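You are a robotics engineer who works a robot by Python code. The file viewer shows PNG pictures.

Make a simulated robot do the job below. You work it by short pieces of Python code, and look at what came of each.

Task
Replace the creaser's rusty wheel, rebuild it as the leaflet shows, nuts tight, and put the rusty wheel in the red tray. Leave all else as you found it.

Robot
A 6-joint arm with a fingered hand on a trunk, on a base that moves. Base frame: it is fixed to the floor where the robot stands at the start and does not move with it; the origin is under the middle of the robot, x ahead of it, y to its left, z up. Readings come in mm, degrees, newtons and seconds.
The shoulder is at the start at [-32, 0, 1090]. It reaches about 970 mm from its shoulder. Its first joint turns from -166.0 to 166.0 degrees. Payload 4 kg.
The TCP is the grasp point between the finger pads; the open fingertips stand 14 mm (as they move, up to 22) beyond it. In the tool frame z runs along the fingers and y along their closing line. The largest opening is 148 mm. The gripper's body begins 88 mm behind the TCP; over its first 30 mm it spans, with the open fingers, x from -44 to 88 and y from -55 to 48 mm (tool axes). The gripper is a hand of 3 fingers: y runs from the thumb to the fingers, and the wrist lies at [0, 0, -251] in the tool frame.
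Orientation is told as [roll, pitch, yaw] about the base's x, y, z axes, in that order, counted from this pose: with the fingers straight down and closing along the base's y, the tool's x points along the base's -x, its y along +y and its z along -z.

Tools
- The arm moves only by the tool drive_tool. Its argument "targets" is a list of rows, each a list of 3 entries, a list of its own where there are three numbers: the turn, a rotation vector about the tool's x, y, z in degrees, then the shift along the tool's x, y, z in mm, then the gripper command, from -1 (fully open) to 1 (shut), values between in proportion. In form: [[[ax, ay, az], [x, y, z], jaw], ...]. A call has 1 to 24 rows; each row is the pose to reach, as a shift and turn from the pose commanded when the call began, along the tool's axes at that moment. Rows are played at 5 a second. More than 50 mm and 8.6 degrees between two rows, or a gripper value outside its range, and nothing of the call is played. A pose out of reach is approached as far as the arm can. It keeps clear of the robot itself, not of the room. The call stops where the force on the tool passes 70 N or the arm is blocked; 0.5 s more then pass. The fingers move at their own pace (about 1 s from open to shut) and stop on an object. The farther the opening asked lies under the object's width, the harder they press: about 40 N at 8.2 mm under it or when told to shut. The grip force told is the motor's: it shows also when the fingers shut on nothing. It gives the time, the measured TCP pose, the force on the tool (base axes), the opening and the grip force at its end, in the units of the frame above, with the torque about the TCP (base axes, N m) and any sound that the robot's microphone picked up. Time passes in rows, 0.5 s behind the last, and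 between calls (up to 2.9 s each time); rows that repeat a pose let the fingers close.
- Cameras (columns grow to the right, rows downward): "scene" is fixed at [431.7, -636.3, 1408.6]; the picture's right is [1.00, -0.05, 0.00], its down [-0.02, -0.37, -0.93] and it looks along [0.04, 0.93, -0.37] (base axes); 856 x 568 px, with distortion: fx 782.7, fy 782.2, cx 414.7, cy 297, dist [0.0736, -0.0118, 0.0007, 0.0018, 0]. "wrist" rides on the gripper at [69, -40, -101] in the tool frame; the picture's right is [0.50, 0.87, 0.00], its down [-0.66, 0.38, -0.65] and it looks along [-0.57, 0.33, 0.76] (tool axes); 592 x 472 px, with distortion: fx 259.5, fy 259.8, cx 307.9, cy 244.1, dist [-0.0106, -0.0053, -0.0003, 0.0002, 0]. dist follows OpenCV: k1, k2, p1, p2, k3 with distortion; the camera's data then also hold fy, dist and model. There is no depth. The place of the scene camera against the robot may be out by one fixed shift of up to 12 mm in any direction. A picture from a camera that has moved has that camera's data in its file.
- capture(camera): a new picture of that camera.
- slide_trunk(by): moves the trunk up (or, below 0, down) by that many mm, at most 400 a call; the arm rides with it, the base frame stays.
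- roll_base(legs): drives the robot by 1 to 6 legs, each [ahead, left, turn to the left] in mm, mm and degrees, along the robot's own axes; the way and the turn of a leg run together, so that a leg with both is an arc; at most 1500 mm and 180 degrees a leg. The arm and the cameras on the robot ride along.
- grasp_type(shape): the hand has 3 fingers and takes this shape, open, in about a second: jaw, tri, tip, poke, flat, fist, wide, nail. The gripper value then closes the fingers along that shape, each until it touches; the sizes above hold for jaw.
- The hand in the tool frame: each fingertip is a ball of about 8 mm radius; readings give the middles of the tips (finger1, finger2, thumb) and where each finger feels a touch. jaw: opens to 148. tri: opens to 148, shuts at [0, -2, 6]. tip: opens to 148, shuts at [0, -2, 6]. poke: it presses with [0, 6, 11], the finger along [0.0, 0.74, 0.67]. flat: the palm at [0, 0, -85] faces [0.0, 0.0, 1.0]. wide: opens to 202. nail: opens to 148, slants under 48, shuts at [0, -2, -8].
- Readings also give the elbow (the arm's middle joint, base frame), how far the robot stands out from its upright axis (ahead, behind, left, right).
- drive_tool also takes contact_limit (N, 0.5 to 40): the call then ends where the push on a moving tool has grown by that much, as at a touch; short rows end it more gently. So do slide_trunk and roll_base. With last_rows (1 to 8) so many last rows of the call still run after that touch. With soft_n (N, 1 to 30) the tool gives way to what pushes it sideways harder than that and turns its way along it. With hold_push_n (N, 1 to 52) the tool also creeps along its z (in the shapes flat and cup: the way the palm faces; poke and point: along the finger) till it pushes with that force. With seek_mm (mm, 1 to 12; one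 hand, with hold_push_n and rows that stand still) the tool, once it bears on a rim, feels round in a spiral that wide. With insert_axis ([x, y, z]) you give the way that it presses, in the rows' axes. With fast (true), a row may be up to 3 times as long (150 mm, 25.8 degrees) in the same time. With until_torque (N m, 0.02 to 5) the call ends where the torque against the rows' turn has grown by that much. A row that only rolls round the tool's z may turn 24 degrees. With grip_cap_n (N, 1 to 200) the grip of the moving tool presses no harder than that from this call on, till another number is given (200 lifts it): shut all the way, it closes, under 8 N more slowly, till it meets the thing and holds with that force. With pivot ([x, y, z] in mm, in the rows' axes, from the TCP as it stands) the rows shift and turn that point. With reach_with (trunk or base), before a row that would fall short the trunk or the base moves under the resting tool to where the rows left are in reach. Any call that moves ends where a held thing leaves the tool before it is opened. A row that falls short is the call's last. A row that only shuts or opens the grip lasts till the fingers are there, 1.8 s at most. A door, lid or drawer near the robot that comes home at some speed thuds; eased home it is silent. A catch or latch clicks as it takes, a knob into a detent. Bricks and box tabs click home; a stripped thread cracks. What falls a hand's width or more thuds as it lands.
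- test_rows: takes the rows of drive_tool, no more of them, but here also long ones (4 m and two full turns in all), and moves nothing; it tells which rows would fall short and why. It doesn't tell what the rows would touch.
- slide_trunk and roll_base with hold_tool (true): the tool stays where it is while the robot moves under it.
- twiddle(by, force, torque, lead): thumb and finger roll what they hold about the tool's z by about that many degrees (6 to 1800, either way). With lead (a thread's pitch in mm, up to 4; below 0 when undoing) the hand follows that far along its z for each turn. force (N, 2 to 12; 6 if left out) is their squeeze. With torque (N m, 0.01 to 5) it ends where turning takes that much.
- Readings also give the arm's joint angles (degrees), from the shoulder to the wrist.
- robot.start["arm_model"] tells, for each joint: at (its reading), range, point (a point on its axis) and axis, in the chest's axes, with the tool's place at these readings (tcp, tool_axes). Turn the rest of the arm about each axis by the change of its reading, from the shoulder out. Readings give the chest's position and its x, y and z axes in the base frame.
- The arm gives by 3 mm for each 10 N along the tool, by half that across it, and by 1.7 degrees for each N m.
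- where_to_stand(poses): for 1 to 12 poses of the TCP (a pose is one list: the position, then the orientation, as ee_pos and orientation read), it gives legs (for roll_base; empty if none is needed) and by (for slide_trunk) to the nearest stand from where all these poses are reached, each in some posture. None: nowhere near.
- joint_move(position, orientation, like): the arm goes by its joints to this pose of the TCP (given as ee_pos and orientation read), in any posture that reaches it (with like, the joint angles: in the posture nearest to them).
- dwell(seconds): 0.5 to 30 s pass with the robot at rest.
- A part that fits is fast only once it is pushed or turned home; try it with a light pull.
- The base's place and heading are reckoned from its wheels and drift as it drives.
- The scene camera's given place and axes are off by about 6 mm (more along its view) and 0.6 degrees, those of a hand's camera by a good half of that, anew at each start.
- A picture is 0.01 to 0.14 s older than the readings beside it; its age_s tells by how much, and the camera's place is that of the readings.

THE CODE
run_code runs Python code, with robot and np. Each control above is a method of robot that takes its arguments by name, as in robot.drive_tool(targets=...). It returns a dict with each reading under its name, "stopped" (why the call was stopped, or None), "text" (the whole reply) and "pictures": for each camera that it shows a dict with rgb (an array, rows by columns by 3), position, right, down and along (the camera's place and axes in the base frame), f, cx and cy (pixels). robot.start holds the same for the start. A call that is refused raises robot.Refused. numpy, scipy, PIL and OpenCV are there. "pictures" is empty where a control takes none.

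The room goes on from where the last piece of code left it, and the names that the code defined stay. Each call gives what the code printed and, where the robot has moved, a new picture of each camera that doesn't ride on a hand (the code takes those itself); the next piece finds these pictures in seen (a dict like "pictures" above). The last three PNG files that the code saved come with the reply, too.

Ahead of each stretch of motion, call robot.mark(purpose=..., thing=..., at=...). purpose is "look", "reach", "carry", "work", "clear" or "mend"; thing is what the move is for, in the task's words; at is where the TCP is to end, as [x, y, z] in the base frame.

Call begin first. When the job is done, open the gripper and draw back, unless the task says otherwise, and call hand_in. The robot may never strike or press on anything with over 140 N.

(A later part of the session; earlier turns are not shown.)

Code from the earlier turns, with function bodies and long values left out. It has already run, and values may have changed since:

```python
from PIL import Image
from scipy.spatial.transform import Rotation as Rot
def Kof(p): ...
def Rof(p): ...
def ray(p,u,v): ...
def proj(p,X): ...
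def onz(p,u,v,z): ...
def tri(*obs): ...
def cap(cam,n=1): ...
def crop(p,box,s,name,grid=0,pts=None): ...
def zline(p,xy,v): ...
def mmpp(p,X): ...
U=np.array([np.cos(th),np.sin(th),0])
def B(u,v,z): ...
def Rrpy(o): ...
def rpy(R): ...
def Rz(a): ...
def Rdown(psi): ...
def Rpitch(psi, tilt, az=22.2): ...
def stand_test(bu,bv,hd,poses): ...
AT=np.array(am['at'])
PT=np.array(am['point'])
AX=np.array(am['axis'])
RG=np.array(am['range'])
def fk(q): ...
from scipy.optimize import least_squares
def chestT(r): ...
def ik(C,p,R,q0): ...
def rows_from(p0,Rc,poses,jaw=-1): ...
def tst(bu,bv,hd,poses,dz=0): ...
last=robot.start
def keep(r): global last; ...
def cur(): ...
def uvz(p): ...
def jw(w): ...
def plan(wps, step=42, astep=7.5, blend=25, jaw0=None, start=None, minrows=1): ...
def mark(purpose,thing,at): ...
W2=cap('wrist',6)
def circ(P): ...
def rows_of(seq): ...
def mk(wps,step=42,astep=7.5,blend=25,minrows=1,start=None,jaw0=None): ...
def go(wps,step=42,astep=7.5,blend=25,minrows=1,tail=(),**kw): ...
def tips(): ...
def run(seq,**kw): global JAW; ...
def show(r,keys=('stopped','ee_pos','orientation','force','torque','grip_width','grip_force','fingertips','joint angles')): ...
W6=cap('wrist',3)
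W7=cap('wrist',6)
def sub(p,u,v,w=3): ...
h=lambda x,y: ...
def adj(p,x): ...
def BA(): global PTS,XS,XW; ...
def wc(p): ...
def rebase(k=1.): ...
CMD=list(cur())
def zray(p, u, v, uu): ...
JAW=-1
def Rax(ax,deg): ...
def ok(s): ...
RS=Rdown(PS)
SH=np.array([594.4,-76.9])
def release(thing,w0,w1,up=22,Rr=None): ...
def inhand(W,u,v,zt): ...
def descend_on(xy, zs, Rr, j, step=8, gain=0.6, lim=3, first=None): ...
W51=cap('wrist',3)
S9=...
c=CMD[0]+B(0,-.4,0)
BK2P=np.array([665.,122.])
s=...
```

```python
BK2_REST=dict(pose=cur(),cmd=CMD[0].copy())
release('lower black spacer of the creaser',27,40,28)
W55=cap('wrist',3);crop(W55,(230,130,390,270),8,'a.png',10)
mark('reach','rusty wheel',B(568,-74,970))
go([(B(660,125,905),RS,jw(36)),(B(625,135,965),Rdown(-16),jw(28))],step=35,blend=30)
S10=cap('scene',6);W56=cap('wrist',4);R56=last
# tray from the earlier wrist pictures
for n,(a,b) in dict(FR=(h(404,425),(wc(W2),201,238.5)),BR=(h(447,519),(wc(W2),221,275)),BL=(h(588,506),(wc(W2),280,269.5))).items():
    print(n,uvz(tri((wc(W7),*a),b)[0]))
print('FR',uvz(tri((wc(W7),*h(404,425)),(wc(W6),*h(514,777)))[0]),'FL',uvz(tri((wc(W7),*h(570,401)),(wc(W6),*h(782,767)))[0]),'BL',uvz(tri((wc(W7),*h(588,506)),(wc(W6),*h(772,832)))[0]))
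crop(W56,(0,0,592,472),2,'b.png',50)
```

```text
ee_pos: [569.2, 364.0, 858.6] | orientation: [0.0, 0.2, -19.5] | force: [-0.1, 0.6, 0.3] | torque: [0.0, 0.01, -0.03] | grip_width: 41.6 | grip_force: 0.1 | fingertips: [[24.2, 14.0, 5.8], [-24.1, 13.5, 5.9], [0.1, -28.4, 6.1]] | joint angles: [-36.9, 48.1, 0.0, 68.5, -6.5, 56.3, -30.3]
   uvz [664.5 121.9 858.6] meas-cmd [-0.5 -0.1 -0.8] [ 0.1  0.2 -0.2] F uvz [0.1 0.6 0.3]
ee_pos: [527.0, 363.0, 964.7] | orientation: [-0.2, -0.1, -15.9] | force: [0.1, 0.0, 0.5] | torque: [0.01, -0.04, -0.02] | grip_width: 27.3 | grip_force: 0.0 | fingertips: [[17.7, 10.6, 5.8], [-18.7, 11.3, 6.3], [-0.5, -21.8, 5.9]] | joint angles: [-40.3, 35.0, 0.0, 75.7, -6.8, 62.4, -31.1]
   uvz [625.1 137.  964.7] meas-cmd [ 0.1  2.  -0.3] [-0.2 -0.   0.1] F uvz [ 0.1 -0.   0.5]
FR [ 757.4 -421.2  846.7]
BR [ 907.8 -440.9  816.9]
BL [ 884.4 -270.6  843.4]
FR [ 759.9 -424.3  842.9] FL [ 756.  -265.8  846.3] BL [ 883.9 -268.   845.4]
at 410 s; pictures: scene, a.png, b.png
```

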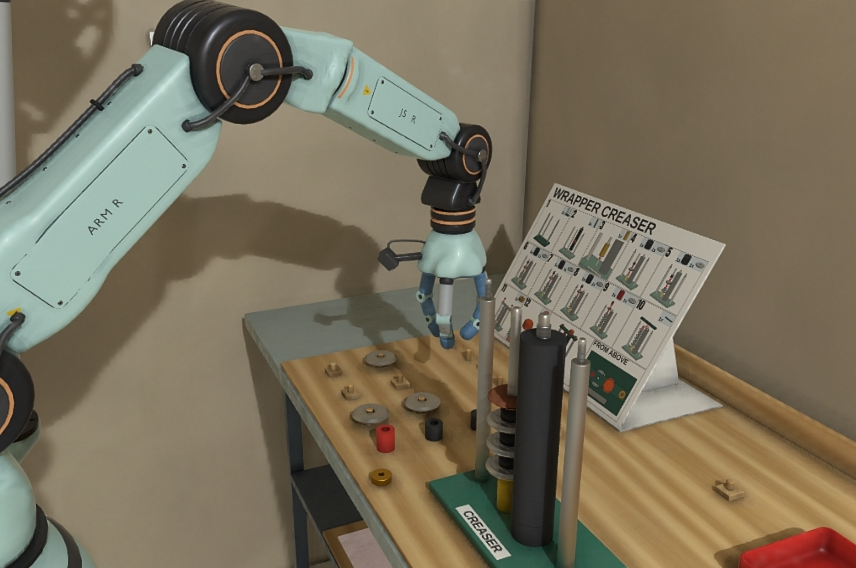

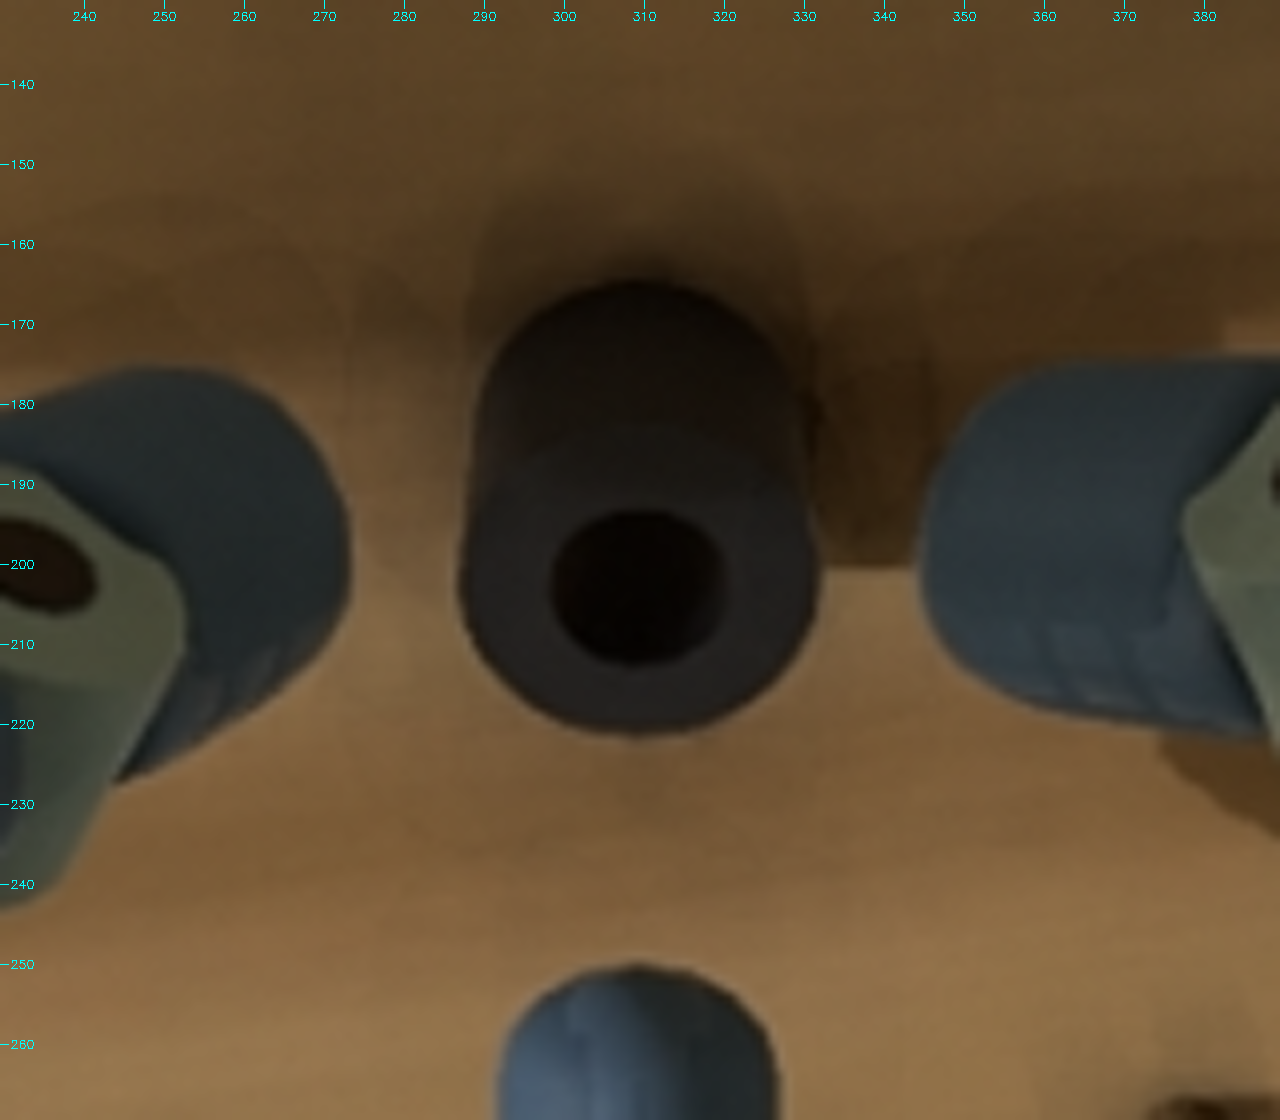

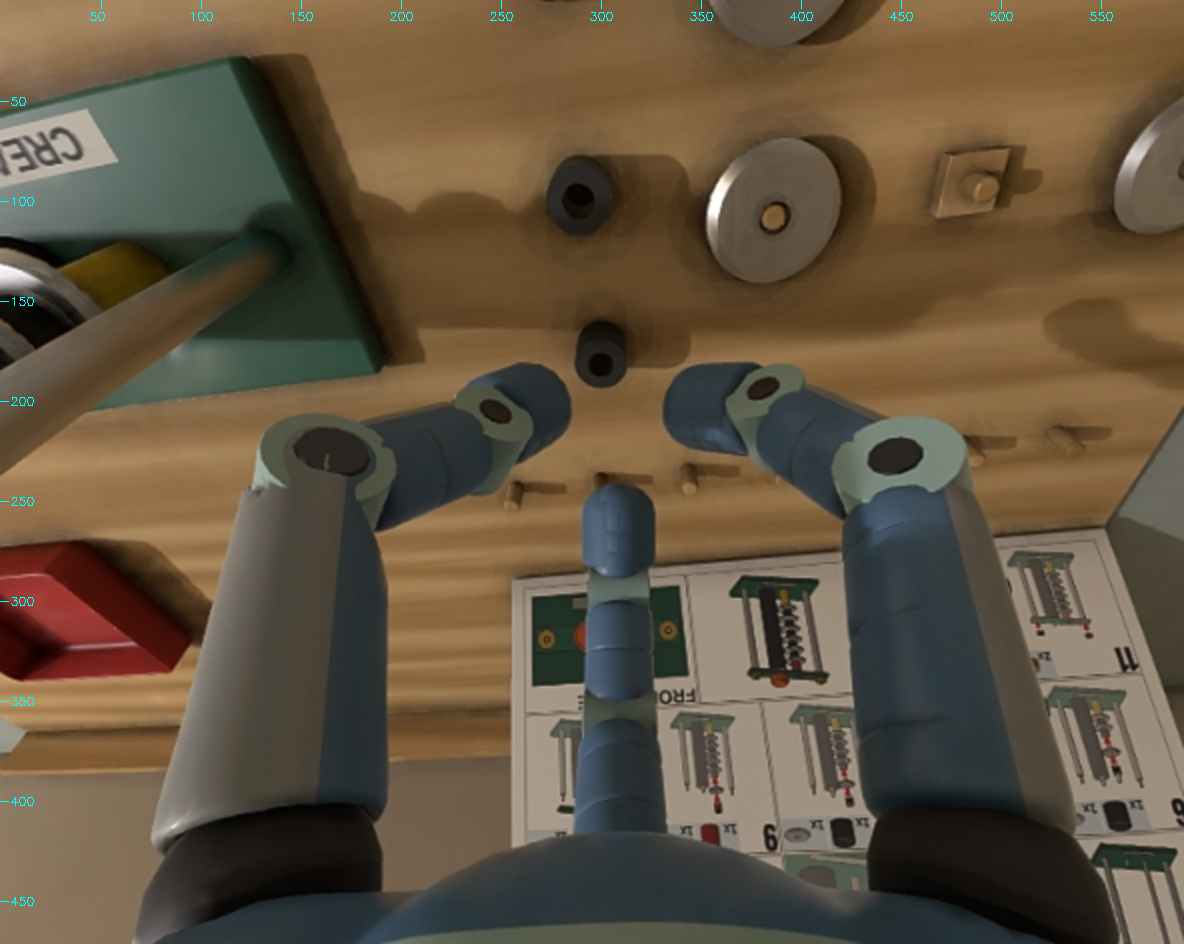

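```python
import inspect
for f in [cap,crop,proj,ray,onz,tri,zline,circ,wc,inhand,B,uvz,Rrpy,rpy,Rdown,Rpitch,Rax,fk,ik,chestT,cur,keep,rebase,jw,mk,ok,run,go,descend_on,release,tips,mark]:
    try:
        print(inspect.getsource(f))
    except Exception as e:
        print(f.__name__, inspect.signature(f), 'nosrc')
print(CMD, JAW)
print({k:v for k,v in last.items() if k not in ('pictures',)})
S=cap('scene','s_now'); W=cap('wrist','w_now')
```

```text
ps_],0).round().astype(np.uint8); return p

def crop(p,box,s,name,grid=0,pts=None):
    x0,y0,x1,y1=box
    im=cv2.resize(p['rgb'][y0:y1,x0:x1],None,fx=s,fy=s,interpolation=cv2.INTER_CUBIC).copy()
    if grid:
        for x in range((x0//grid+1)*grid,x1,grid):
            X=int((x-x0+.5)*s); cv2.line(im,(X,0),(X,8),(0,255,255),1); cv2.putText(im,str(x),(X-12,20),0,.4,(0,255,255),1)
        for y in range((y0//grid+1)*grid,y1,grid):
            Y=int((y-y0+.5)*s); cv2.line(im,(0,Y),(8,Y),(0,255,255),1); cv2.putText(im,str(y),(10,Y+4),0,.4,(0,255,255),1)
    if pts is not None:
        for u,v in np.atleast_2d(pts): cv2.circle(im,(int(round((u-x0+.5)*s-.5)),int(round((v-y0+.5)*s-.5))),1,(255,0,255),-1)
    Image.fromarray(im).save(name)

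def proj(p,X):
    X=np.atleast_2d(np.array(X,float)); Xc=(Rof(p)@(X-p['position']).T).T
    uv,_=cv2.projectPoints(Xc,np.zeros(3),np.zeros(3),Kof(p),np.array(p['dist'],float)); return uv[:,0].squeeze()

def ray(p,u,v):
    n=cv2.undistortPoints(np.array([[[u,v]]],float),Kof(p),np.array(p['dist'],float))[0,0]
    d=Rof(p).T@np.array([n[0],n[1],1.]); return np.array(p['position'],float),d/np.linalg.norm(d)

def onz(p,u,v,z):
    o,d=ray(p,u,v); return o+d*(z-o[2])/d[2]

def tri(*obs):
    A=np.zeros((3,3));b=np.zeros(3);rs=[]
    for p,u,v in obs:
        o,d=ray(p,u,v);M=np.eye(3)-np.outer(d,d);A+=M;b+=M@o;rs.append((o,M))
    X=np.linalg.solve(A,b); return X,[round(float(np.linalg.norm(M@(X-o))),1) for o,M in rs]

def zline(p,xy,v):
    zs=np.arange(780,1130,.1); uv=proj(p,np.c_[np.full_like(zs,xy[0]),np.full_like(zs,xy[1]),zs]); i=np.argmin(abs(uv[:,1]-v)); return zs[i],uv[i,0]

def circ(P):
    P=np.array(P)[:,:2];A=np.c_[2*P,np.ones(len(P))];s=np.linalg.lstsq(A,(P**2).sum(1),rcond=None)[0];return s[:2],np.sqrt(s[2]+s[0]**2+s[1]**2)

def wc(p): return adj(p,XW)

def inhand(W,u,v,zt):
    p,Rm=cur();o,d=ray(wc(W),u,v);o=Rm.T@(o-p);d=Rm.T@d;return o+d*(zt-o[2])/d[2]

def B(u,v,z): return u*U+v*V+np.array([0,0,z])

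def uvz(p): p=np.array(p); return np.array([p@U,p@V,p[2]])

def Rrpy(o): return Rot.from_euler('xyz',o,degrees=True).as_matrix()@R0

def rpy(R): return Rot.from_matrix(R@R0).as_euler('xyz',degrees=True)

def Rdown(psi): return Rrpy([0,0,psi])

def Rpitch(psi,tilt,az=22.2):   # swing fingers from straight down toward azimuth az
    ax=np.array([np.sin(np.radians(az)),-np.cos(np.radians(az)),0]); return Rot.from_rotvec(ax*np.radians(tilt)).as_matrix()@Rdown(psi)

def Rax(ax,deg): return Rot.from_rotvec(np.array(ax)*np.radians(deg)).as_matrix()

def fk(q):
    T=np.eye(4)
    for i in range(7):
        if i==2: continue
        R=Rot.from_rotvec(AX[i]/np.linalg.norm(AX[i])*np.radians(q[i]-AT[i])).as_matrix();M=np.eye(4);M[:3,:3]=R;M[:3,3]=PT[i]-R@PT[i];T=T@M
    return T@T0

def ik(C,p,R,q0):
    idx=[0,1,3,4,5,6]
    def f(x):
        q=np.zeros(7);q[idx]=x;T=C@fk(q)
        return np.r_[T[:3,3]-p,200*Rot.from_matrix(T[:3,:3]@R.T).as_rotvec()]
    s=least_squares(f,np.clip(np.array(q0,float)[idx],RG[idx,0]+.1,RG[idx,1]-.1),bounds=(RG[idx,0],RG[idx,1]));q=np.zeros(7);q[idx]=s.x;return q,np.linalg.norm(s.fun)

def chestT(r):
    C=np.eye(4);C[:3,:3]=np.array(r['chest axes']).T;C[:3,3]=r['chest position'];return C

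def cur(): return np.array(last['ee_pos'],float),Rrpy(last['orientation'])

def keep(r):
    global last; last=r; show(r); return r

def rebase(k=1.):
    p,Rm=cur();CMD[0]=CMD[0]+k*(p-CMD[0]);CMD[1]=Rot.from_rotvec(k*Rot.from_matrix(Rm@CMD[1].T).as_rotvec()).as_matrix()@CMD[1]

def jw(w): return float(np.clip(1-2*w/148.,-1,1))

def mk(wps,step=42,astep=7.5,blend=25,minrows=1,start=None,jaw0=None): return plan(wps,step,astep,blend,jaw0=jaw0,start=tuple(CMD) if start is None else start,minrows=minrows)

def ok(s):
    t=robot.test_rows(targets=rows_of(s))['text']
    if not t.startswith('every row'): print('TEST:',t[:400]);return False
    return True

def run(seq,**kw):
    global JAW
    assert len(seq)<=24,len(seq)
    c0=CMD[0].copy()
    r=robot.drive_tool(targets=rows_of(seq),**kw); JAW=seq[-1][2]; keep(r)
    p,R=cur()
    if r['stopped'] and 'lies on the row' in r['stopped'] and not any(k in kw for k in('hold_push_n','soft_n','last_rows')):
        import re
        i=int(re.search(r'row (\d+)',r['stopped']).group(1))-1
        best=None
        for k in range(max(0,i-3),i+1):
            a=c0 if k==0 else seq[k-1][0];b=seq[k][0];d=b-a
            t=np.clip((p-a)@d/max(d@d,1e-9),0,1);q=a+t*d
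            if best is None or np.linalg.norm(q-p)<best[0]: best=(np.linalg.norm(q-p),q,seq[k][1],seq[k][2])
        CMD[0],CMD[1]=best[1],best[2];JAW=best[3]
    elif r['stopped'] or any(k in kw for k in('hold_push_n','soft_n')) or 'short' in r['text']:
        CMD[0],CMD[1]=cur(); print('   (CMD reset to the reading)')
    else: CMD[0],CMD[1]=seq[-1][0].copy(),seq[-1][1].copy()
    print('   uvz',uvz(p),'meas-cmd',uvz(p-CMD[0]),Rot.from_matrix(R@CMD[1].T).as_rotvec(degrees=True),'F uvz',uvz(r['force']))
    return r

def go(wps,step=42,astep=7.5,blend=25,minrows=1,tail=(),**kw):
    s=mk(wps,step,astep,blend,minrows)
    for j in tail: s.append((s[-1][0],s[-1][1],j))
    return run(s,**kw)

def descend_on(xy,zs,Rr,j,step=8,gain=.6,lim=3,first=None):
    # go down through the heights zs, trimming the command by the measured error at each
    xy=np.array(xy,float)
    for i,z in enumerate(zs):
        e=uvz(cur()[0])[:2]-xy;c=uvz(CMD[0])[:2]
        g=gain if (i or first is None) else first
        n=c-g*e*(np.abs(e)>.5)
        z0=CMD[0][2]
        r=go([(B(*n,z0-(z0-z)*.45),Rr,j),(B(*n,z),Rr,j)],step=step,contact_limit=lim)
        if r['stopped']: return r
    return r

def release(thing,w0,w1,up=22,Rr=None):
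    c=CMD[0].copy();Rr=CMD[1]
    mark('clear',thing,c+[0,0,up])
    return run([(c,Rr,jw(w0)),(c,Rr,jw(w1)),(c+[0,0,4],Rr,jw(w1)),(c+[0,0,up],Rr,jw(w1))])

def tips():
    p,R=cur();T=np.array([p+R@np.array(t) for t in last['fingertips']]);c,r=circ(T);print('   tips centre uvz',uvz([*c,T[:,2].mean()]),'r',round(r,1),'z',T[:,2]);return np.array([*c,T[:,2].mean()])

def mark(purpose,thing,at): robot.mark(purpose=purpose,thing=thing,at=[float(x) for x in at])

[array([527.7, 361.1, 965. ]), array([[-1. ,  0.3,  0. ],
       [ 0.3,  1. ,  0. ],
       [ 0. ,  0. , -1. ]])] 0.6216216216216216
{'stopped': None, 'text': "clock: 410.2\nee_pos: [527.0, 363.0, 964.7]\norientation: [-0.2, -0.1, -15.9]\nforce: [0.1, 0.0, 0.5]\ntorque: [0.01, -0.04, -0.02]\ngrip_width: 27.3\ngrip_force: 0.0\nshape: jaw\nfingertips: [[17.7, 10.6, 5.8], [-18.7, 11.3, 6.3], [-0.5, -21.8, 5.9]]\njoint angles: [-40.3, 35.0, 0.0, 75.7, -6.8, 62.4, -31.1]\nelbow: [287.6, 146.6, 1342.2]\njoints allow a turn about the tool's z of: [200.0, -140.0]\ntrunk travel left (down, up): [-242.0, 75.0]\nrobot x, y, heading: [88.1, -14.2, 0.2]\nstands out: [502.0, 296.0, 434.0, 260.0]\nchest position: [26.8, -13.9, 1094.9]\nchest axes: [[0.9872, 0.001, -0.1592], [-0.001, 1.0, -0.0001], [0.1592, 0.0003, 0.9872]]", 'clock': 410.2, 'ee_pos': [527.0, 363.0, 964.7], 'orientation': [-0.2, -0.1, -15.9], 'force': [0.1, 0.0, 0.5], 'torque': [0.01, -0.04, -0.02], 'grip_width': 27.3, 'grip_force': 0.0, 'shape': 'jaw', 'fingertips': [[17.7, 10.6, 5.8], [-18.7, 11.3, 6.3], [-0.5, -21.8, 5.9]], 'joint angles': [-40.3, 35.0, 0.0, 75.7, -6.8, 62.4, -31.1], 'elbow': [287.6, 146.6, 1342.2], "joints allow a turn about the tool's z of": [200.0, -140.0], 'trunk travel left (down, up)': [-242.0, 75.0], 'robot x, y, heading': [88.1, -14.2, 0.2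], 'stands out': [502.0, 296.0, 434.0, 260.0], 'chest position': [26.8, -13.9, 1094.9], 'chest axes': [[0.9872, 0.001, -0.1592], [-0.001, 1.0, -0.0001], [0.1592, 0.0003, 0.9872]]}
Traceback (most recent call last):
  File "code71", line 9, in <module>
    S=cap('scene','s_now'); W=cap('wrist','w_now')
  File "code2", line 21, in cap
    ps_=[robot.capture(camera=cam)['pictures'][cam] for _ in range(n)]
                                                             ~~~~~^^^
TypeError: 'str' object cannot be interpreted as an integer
at 410 s; pictures: none, as the robot has not moved
```

```python
S=cap('scene',3); W=cap('wrist',3)
Image.fromarray(S['rgb']).resize((1712,1136),Image.BICUBIC).save('s_now.png')
Image.fromarray(W['rgb']).resize((1184,944),Image.BICUBIC).save('w_now.png')
print(RG, AT)
```

```text
[[-164.  164.]
 [ -84.  118.]
 [   0.    0.]
 [   2.  147.]
 [-164.  164.]
 [-115.  115.]
 [-172.  172.]] [  35.3    0.2    0.    96.5    5.4   75.8 -126.2]
at 410 s; pictures: s_now.png, w_now.png
```

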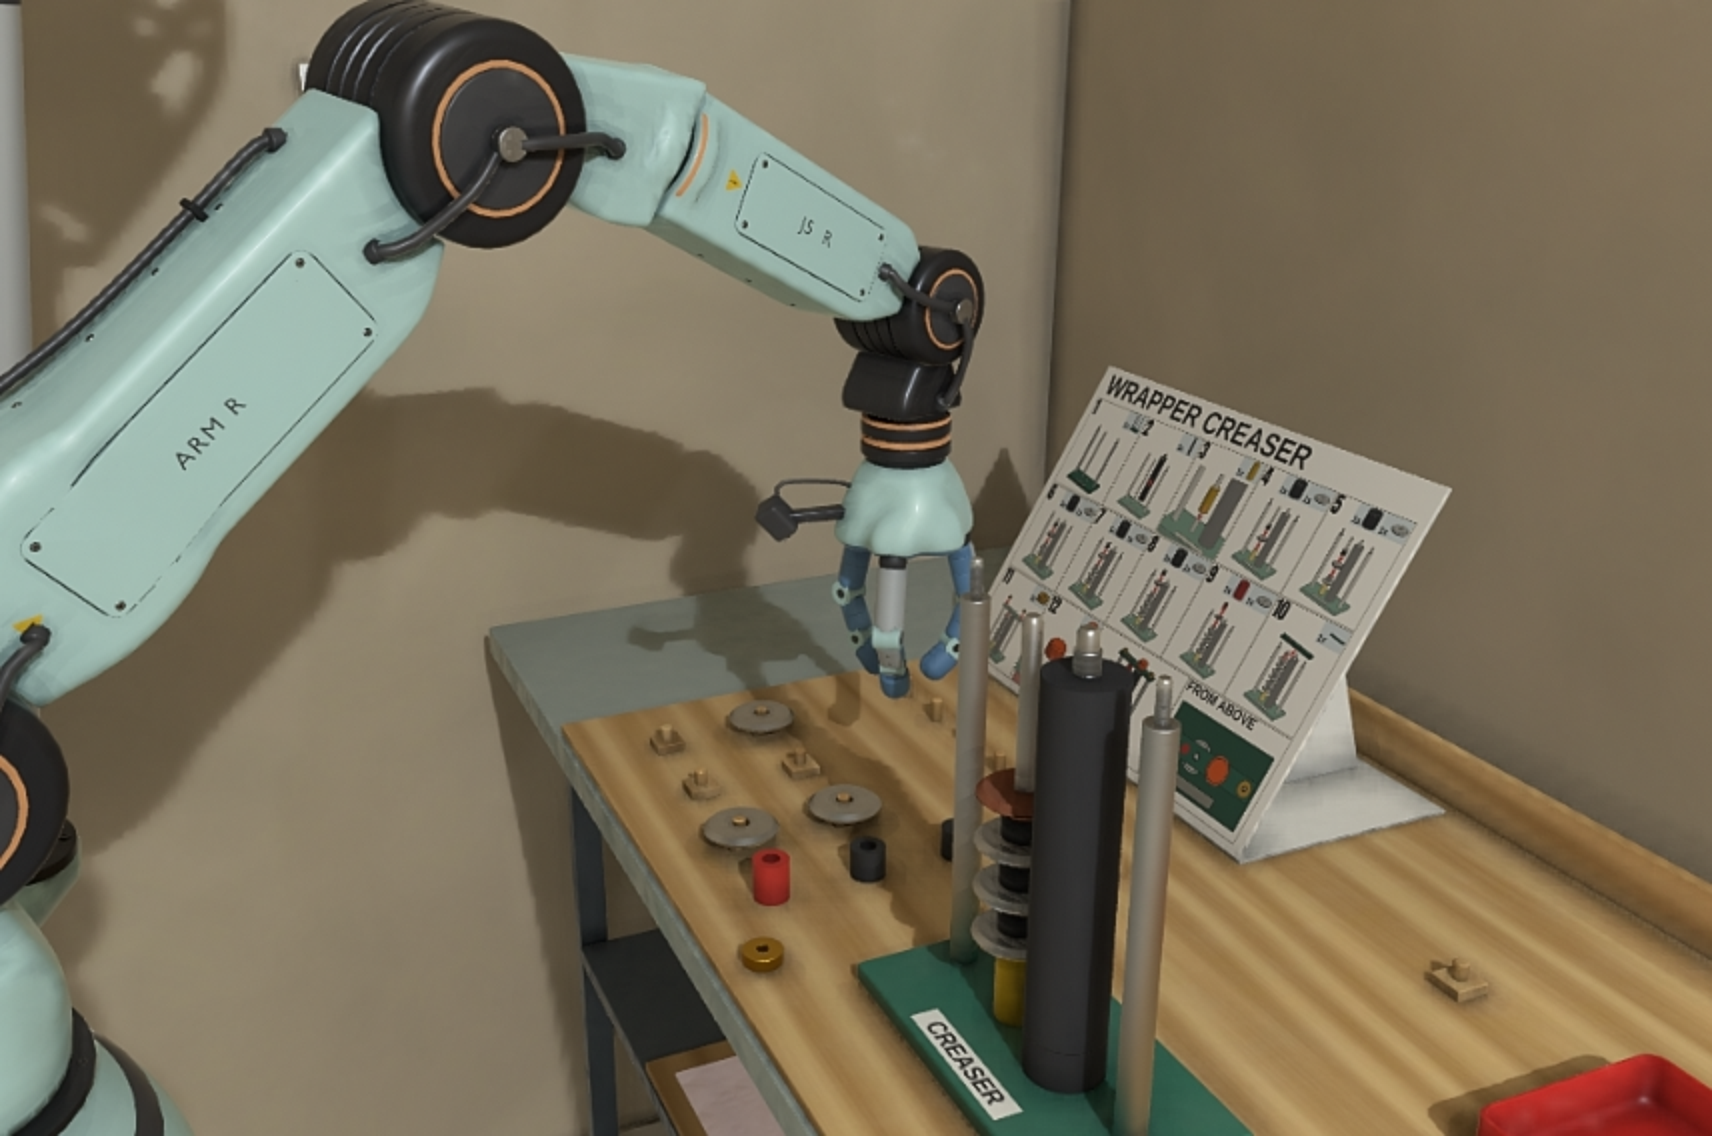

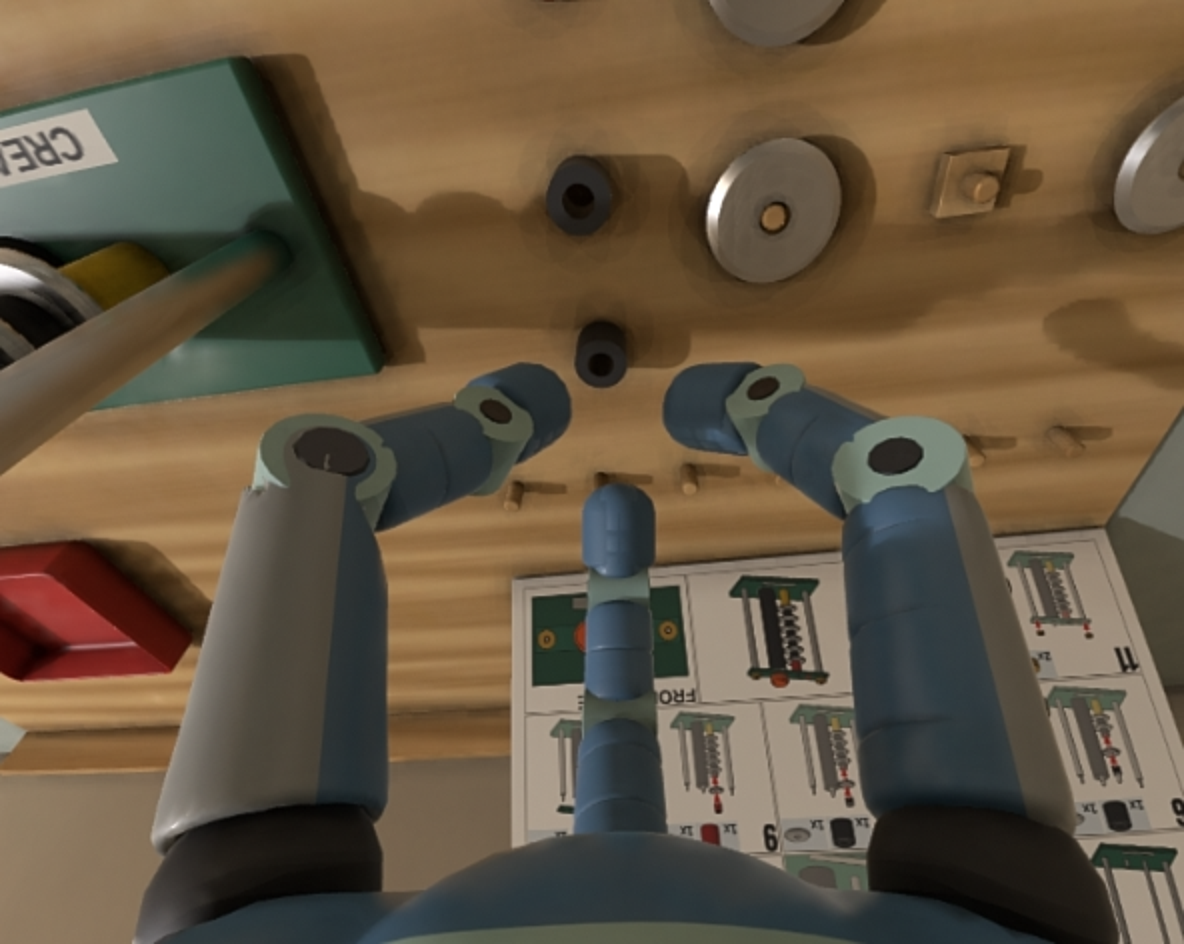

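```python
W57=W;S11=S
C=chestT(last);q0=np.array(last['joint angles'])
print('fk check',(C@fk(q0))[:3,3],last['ee_pos'])
print('PT',PT,'AX',AX)
AZ=14.2
RH=Rpitch(-8.6-8+0.,90,AZ)
for psi in (-8.6,-12,-15.8,-16.6):
    Rh=Rpitch(psi,90,AZ); print(psi,[ (Rh@np.array(t)).round(1) for t in ([71,41,0],[-71,41,0],[0,-82,0])])
def pathq(C,poses,q0):
    out=[];q=q0
    for p,Rm in poses:
        q,e=ik(C,p,Rm,q);out.append((q.copy(),e))
    return out
for d in ([-102,-42,0],[-119,0,0],[-90,14,0]):
    C2=C.copy();C2[:3,3]+=d
    print(d,'shoulder',uvz(C2[:3,3]+C2[:3,:3]@PT[1]))
    for P in ((490,-62,972),(568,-73.4,972),(568,-73.4,1110)):
        q,e=ik(C2,B(*P),Rpitch(-15.8,90,AZ),[0,0,0,130,0,-100,-60]);print('  ',P,q.round(0),round(e,1))
```

```text
fk check [526.7 363.3 964.4] [527.0, 363.0, 964.7]
PT [[  30.     0.  -167.5]
 [  30.     0.     0. ]
 [  30.3   -0.2  112.3]
 [  62.1  -22.7  374.3]
 [ 155.5  -88.7  399. ]
 [ 346.  -223.4  371.4]
 [ 357.2 -223.4  302.3]] AX [[ 0.   0.  -1. ]
 [ 0.6  0.8  0. ]
 [ 0.   0.   0. ]
 [ 0.6  0.8  0. ]
 [ 0.8 -0.6 -0.1]
 [ 0.6  0.8  0.1]
 [ 0.2  0.  -1. ]]
-8.6 [array([-16. ,  63.3, -49.6]), array([-2.5, 10. , 81.3]), array([ 18.5, -73.3, -31.8])]
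-12 [array([-16.7,  66.1, -45.6]), array([-1.3,  5.3, 81.8]), array([ 18. , -71.3, -36.2])]
-15.8 [array([-17.4,  68.8, -41. ]), array([-0.,  0., 82.]), array([ 17.4, -68.8, -41. ])]
-16.6 [array([-17.6,  69.4, -40. ]), array([ 0.3, -1.1, 82. ]), array([ 17.3, -68.3, -42. ])]
[-102, -42, 0] shoulder [ -63.3  -34.5 1090.1]
   (490, -62, 972) [-22.  38.   0. 139.   8. -96. -63.] 0.0
   (568, -73.4, 972) [-21.  40.   0. 125.   6. -84. -64.] 0.0
   (568, -73.4, 1110) [-22.  18.   0. 128.   8. -66. -67.] 0.0
[-119, 0, 0] shoulder [ -63.2   10.8 1090.1]
   (490, -62, 972) [-14.  38.   0. 138.   0. -95. -62.] 0.0
   (568, -73.4, 972) [-14.  40.   0. 124.  -0. -83. -62.] 0.0
   (568, -73.4, 1110) [-15.  18.   0. 128.   1. -65. -63.] 0.0
[-90, 14, 0] shoulder [ -31.    12.8 1090.1]
   (490, -62, 972) [ -13.   38.    0.  143.   -1. -100.  -62.] 0.0
   (568, -73.4, 972) [-13.  38.   0. 130.  -1. -87. -62.] 0.0
   (568, -73.4, 1110) [-14.  15.   0. 133.  -0. -68. -62.] 0.0
at 410 s; pictures: none, as the robot has not moved
```

```python
RH=Rpitch(-15.8,90,AZ)
def handpts(w=27):
    r=w/2+8;P=[];
    for a in (30,150,-90):
        d=np.array([np.cos(np.radians(a)),np.sin(np.radians(a)),0])
        for rr,z,rad in ((r,6,9),(r+18,-12,10),(r+28,-40,12),(r+22,-70,12),(36,-90,14)):
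            P.append([*(d*rr+[0,0,z]),rad])
    P+= [[0,0,-110,52],[0,0,-160,40],[0,0,-210,45],[0,0,-251,55],[69,-40,-101,22],[75,-43,-120,22]]
    return np.array(P)
POSTS=[((595,-12.7),9.4,1094),((592.7,-197),9.4,1094),((593.5,-131),23.5,1070),((593.5,-131),6,1095),((594.4,-77.1),6,1082),((594.4,-77.1),28,977)]
def clear(p,Rm,w=27):
    H=handpts(w);X=(Rm@H[:,:3].T).T+p;X=np.array([uvz(x) for x in X]);out=[]
    for (c,r,zt) in POSTS:
        dr=np.maximum(np.hypot(X[:,0]-c[0],X[:,1]-c[1])-r,0);dz=np.maximum(X[:,2]-zt,0)
        out.append((np.hypot(dr,dz)-H[:,3]).min())
    return np.round(out),round((X[:,2]-H[:,3]).min())
C2=C.copy();C2[:3,3]+=[-115,0,0]
P1=B(500,-63.9,972)
q1,e=ik(C2,P1,RH,[0,0,0,130,0,-100,-60]);print(q1.round(1),e)
for t in np.linspace(0,1,15):
    q=q0+(q1-q0)*t;T=C2@fk(q)
    print(round(t,2),uvz(T[:3,3]).round(),round(np.degrees(np.arccos(-T[2,2]))),q.round(),clear(T[:3,3],T[:3,:3]))
```

```text
[-14.4  37.8   0.  137.1   0.1 -93.8 -62.3] 8.209592708573652e-12
0.0 [518. 181. 964.] 0 [-40.  35.   0.  76.  -7.  62. -31.] (array([147., 324., 245., 263., 211., 205.]), 949)
0.07 [539. 174. 938.] 6 [-38.  35.   0.  80.  -6.  51. -33.] (array([132., 310., 232., 249., 197., 186.]), 921)
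0.14 [557. 165. 915.] 13 [-37.  35.   0.  84.  -6.  40. -36.] (array([118., 294., 217., 235., 183., 165.]), 897)
0.21 [573. 153. 897.] 19 [-35.  36.   0.  89.  -5.  29. -38.] (array([103., 276., 202., 217., 167., 147.]), 877)
0.29 [585. 140. 884.] 26 [-33.  36.   0.  93.  -5.  18. -40.] (array([ 87., 260., 187., 203., 152., 130.]), 862)
0.36 [595. 124. 875.] 32 [-31.  36.   0.  98.  -4.   7. -42.] (array([ 73., 248., 170., 188., 136., 114.]), 852)
0.43 [601. 106. 870.] 39 [-29.  36.   0. 102.  -4.  -5. -44.] (array([ 59., 233., 154., 172., 121.,  99.]), 846)
0.5 [603.  87. 869.] 45 [-27.  36.   0. 106.  -3. -16. -47.] (array([ 47., 216., 139., 156., 106.,  84.]), 845)
0.57 [602.  66. 873.] 51 [-26.  37.   0. 111.  -3. -27. -49.] (array([ 30., 201., 124., 141.,  90.,  68.]), 848)
0.64 [596.  44. 881.] 58 [-24.  37.   0. 115.  -2. -38. -51.] (array([ 13., 183., 105., 123.,  74.,  52.]), 847)
0.71 [586.  21. 892.] 64 [-22.  37.   0. 120.  -2. -49. -53.] (array([  1., 165.,  89., 107.,  57.,  35.]), 843)
0.79 [571.  -2. 907.] 71 [-20.  37.   0. 124.  -1. -60. -56.] (array([ -4., 149.,  73.,  90.,  45.,  23.]), 844)
0.86 [551. -24. 926.] 77 [-18.  37.   0. 128.  -1. -71. -58.] (array([ 17., 134.,  63.,  81.,  39.,  17.]), 847)
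0.93 [528. -45. 948.] 84 [-16.  38.   0. 133.  -0. -83. -60.] (array([ 44., 126.,  60.,  77.,  50.,  28.]), 853)
1.0 [500. -64. 972.] 90 [-14.  38.   0. 137.   0. -94. -62.] (array([ 74., 126.,  70.,  87.,  74.,  54.]), 864)
at 410 s; pictures: none, as the robot has not moved
```

```python
def swing(C,qa,qb,pfun,n,ease=True):
    # joint-consistent rows: forearm and tool roll go evenly, the rest follows the TCP's way and an even change of tilt
    Ta,Tb=C@fk(qa),C@fk(qb);ta,tb=[np.degrees(np.arccos(-T[2,2])) for T in (Ta,Tb)]
    w=np.ones(n)
    if ease: w[0]=.55;w[-1]=.3;w[-2]=.7
    ts=np.cumsum(w)/w.sum();out=[];q=qa.copy()
    for t in ts:
        ql=qa+(qb-qa)*t;tgt=pfun(t);til=ta+(tb-ta)*t
        def f(x):
            qq=ql.copy();qq[[0,1,3,5]]=x;T=C@fk(qq);z=T[:3,2];d=T[:3,3]-C[:3,3];d[2]=0;d/=np.linalg.norm(d)
            za,zb=Ta[:3,2],Tb[:3,2]
            return np.r_[T[:3,3]-tgt,5*(np.degrees(np.arctan2(z@d,-z[2]))-(sa+(sb-sa)*t))]
        def sg(T):
            d=T[:3,3]-C[:3,3];d[2]=0;d/=np.linalg.norm(d);return np.degrees(np.arctan2(T[:3,2]@d,-T[2,2]))
        sa,sb=sg(Ta),sg(Tb)
        x=least_squares(f,q[[0,1,3,5]]).x;q=ql.copy();q[[0,1,3,5]]=x;T=C@fk(q);out.append((T[:3,3].copy(),T[:3,:3].copy(),q.copy()))
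    return out
pa=(C2@fk(q0))[:3,3]
sw=swing(C2,q0,q1,lambda t:pa+(P1-pa)*t-U*15*np.sin(np.pi*t),16)
Rp=(C2@fk(q0))[:3,:3]
for p,Rm,q in sw:
    print(uvz(p).round(),q.round(),round(np.degrees(Rot.from_matrix(Rp.T@Rm).magnitude()),1),clear(p,Rm));Rp=Rm
mark('reach','rusty wheel',B(568,-73.4,972))
r=keep(robot.roll_base(legs=[[-115,0,0]]));CMD=list(cur());print(last['robot x, y, heading'],uvz(cur()[0]))
W58=cap('wrist',3);Image.fromarray(W58['rgb']).resize((1184,944),Image.BICUBIC).save('w.png')
```

```text
[516. 172. 965.] [-39.  32.   0.  81.  -7.  56. -32.] 3.5 (array([139., 314., 236., 253., 202., 198.]), 949)
[512. 155. 965.] [-37.  27.   0.  91.  -6.  46. -34.] 6.3 (array([128., 297., 221., 238., 188., 185.]), 947)
[507. 138. 966.] [-36.  23.   0.  99.  -6.  35. -37.] 6.3 (array([121., 283., 207., 225., 177., 174.]), 946)
[504. 121. 966.] [-34.  19.   0. 107.  -5.  25. -39.] 6.2 (array([115., 270., 197., 214., 169., 161.]), 945)
[500. 104. 967.] [-32.  16.   0. 113.  -5.  14. -41.] 6.3 (array([104., 259., 188., 206., 163., 148.]), 944)
[497.  87. 967.] [-30.  14.   0. 119.  -4.   4. -43.] 6.3 (array([ 96., 251., 182., 199., 152., 135.]), 944)
[495.  71. 968.] [-28.  13.   0. 125.  -4.  -7. -45.] 6.3 (array([ 88., 243., 171., 189., 142., 123.]), 944)
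[494.  54. 968.] [-26.  13.   0. 130.  -3. -18. -47.] 6.4 (array([ 82., 232., 160., 178., 131., 113.]), 944)
[493.  37. 969.] [-24.  14.   0. 134.  -3. -29. -49.] 6.5 (array([ 77., 218., 148., 166., 121., 102.]), 944)
[493.  20. 969.] [-22.  16.   0. 137.  -2. -40. -52.] 6.5 (array([ 72., 203., 136., 154., 112.,  90.]), 932)
[494.   3. 970.] [-20.  20.   0. 139.  -2. -52. -54.] 6.6 (array([ 69., 188., 122., 139., 101.,  79.]), 919)
[495. -13. 970.] [-19.  23.   0. 140.  -1. -63. -56.] 6.7 (array([ 70., 173., 107., 125.,  91.,  70.]), 905)
[496. -30. 971.] [-17.  28.   0. 140.  -1. -74. -58.] 6.8 (array([ 72., 158.,  94., 111.,  83.,  63.]), 891)
[498. -47. 971.] [-16.  33.   0. 139.  -0. -85. -60.] 6.9 (array([ 73., 142.,  81.,  98.,  78.,  57.]), 877)
[499. -59. 972.] [-15.  36.   0. 138.  -0. -91. -62.] 4.8 (array([ 74., 131.,  73.,  90.,  75.,  55.]), 867)
[500. -64. 972.] [-14.  38.   0. 137.   0. -94. -62.] 2.1 (array([ 74., 126.,  70.,  87.,  74.,  54.]), 864)
ee_pos: [408.1, 361.8, 964.2] | orientation: [0.0, 0.0, -15.7] | force: [-0.3, -0.4, -0.5] | torque: [-0.01, 0.0, 0.0] | grip_width: 26.9 | grip_force: 0.0 | fingertips: [[18.6, 10.5, 6.9], [-18.7, 11.3, 6.3], [-0.5, -21.8, 5.9]] | joint angles: [-40.2, 35.1, 0.0, 75.7, -6.8, 62.5, -31.1]
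[-30.7, -14.8, 0.4] [514.6 180.8 964.2]
at 412 s; pictures: scene, w.png
```

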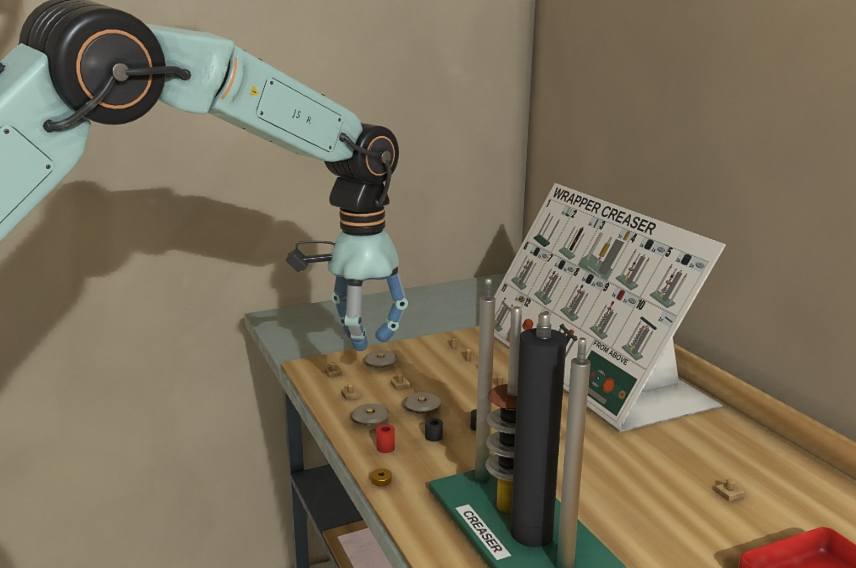

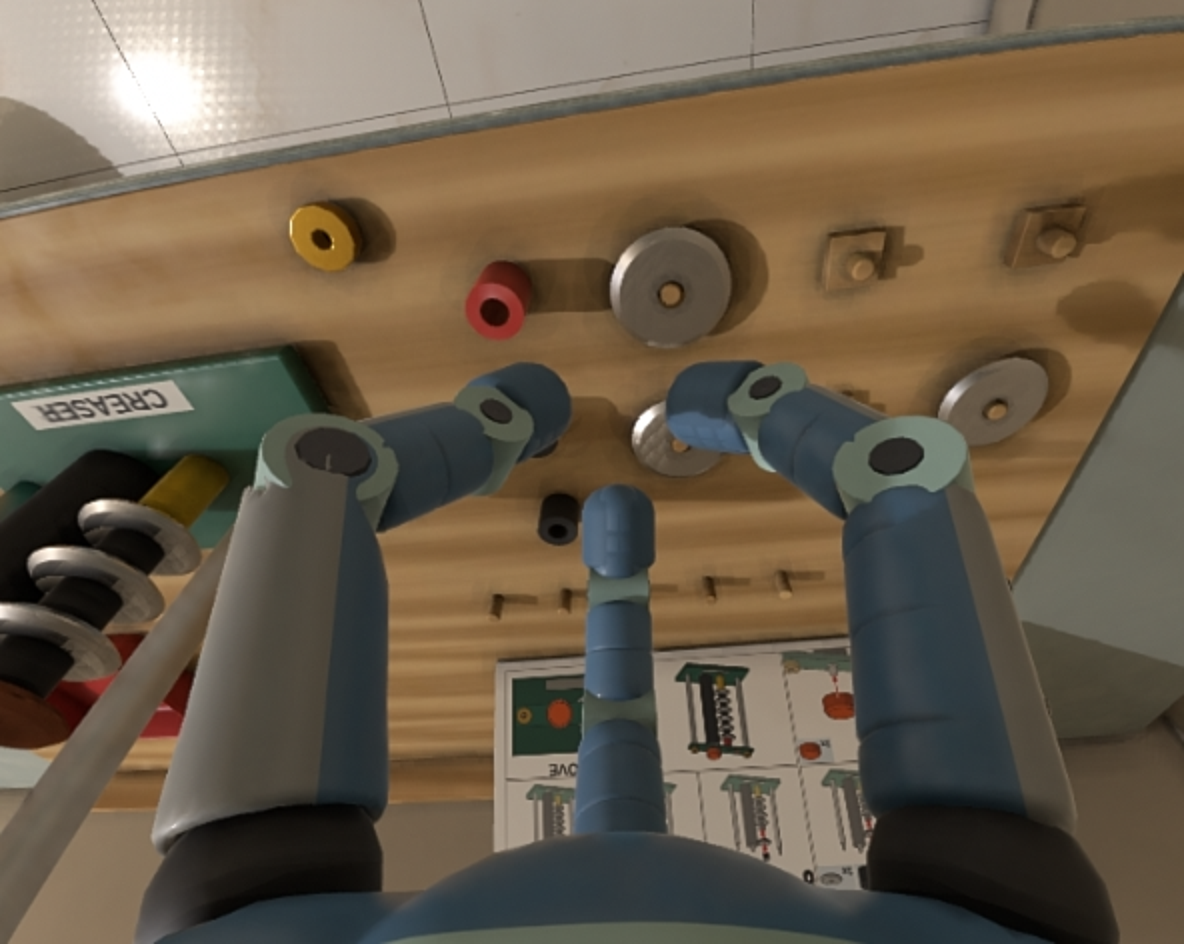

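```python
for nm,Wx,x,y,z in [('left nut',W58,322,238,817.4),('red',W58,494,311,838.5),('wheel1 peg',W58,671,293,826),('lower black',W58,558,530,832.5),('new peg',W58,995,410,826),('free peg a',W58,859,266,826),('free peg b',W58,1057,241,826),
                   ('lower black57',W57,600,363,832.5),('upper black57',W57,579,197,832.5),('wheel2 peg57',W57,775,217,826),('free57',W57,983,189,826)]:
    print(nm,uvz(onz(wc(Wx),*h(x,y),z)).round(1))
C=chestT(last);q0=np.array(last['joint angles'])
q1,e=ik(C,P1,RH,q1);print(q1.round(1),e)
pa=(C@fk(q0))[:3,3]
sw=swing(C,q0,q1,lambda t:pa+(P1-pa)*t-U*15*np.sin(np.pi*t),16)
seq=[(p,Rm,jw(27)) for p,Rm,q in sw]
print(ok(seq)); print(robot.test_rows(targets=rows_of(seq))['text'])
```

```text
left nut [484.4  53.6 817.4]
red [519.6 126.3 838.5]
wheel1 peg [527.2 205.3 826. ]
lower black [665.2 123.6 832.5]
new peg [613.5 374.2 826. ]
free peg a [526.4 288.7 826. ]
free peg b [526.6 372.7 826. ]
lower black57 [665.2 123.4 832.5]
upper black57 [592.2 126.7 832.5]
wheel2 peg57 [612.3 206.2 826. ]
free57 [612.8 290.3 826. ]
[-14.4  37.9   0.  136.6   0.2 -93.3 -62.3] 4.114289185661607e-13
code75:3: RuntimeWarning: invalid value encountered in arccos
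  Ta,Tb=C@fk(qa),C@fk(qb);ta,tb=[np.degrees(np.arccos(-T[2,2])) for T in (Ta,Tb)]
True
every row is in reach
fingertips at the last pose, as now bent (base frame): [[488.0, 150.0, 961.0], [493.0, 132.0, 994.0], [498.0, 113.0, 961.0]]
at 412 s; pictures: scene
```

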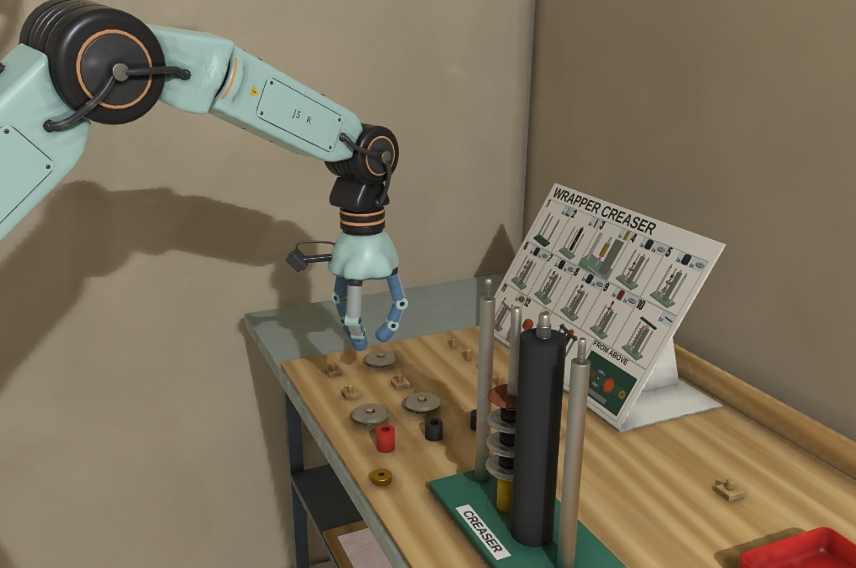

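```python
P1=B(505,-64.6,969)
q1,e=ik(C,P1,RH,q1)
sw=swing(C,q0,q1,lambda t:pa+(P1-pa)*t-U*15*np.sin(np.pi*t),16)
seq=[(p,Rm,jw(27)) for p,Rm,q in sw];seq[-1]=(P1,RH,jw(27))
if ok(seq):
    r=run(seq)
W59=cap('wrist',3);Image.fromarray(W59['rgb']).resize((1184,944),Image.BICUBIC).save('w.png')
```

```text
ee_pos: [491.4, 129.9, 968.4] | orientation: [90.0, -60.2, -76.0] | force: [-0.5, 0.6, 0.3] | torque: [0.0, -0.03, -0.02] | grip_width: 26.2 | grip_force: 0.0 | fingertips: [[18.6, 10.5, 6.9], [-18.7, 11.3, 6.3], [0.2, -20.7, 5.4]] | joint angles: [-14.3, 38.5, 0.0, 135.5, 0.1, -92.9, -62.4]
   uvz [504.1 -65.4 968.4] meas-cmd [-0.9 -0.8 -0.6] [-0.2 -0.  -0.2] F uvz [-0.2  0.7  0.3]
at 415 s; pictures: scene, w.png
```

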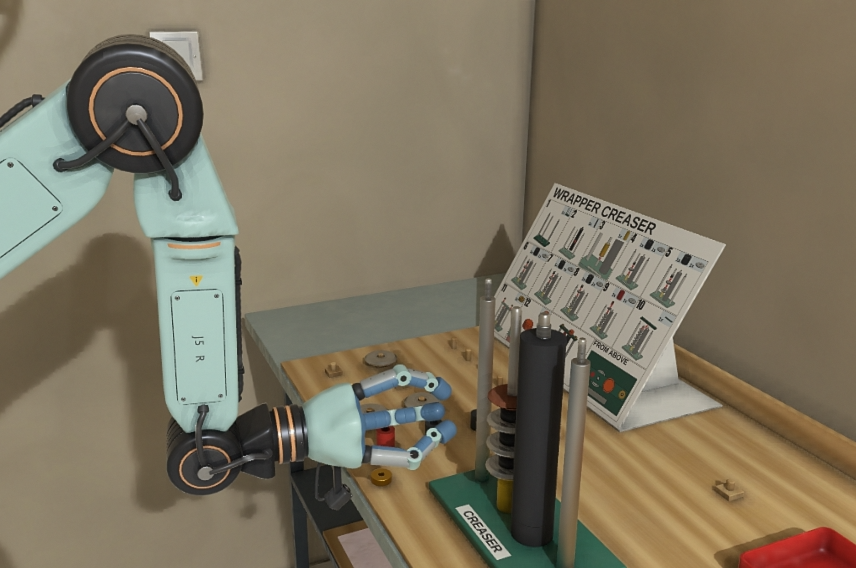

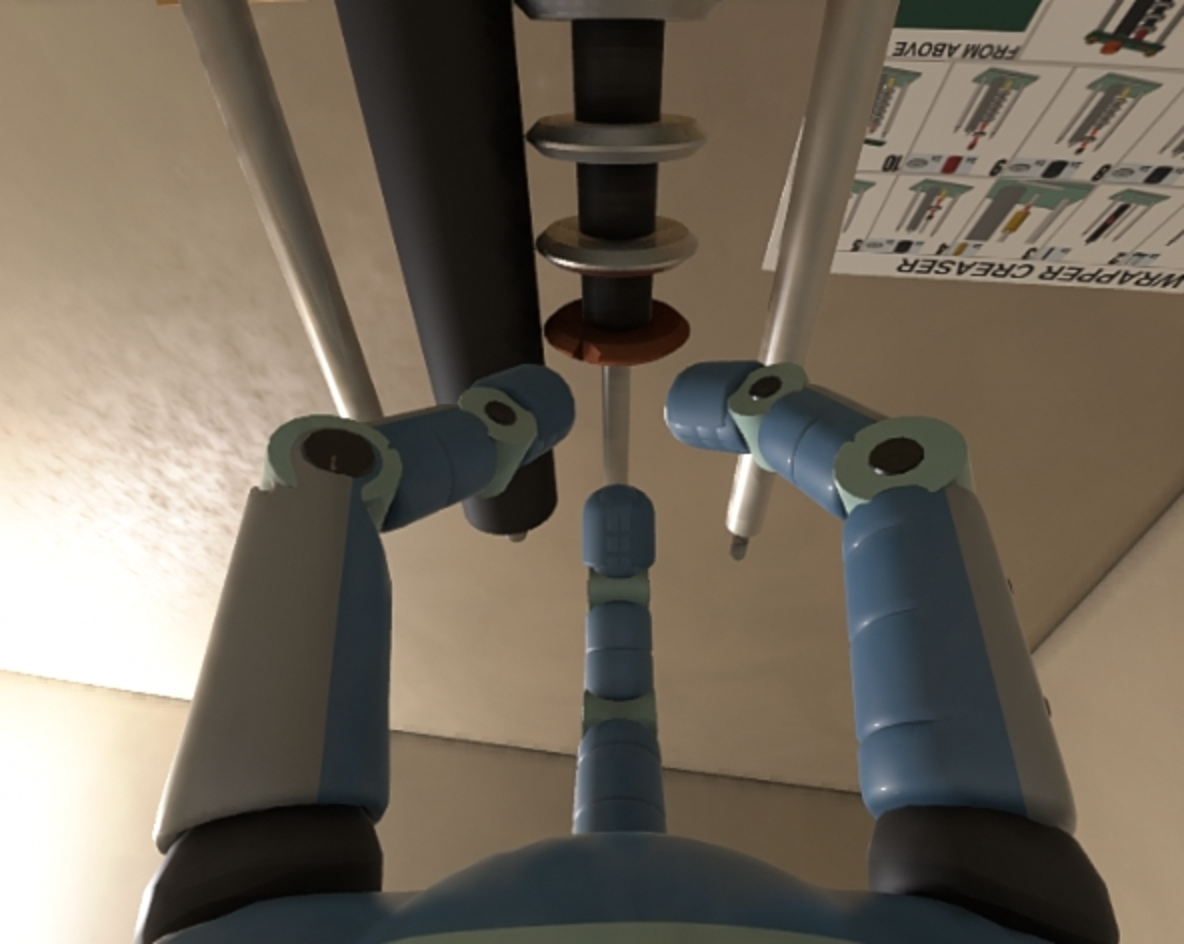

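```python
def ring(c,r,z,n=40):
    a=np.linspace(0,2*np.pi,n,endpoint=False);return np.array([B(c[0]+r*np.cos(t),c[1]+r*np.sin(t),z) for t in a])
print(SH)
Wc=wc(W59)
pts=np.vstack([ring(SH,28,972.2),ring(SH,13,968.5,20),ring(SH,28,941),ring(SH,28,909.7)])
crop(W59,(245,45,375,200),7,'w.png',grid=10,pts=proj(Wc,pts))
crop(W59,(245,45,375,200),7,'w2.png',grid=10)
```

```text
[594.4 -76.9]
at 415 s; pictures: w.png, w2.png
```

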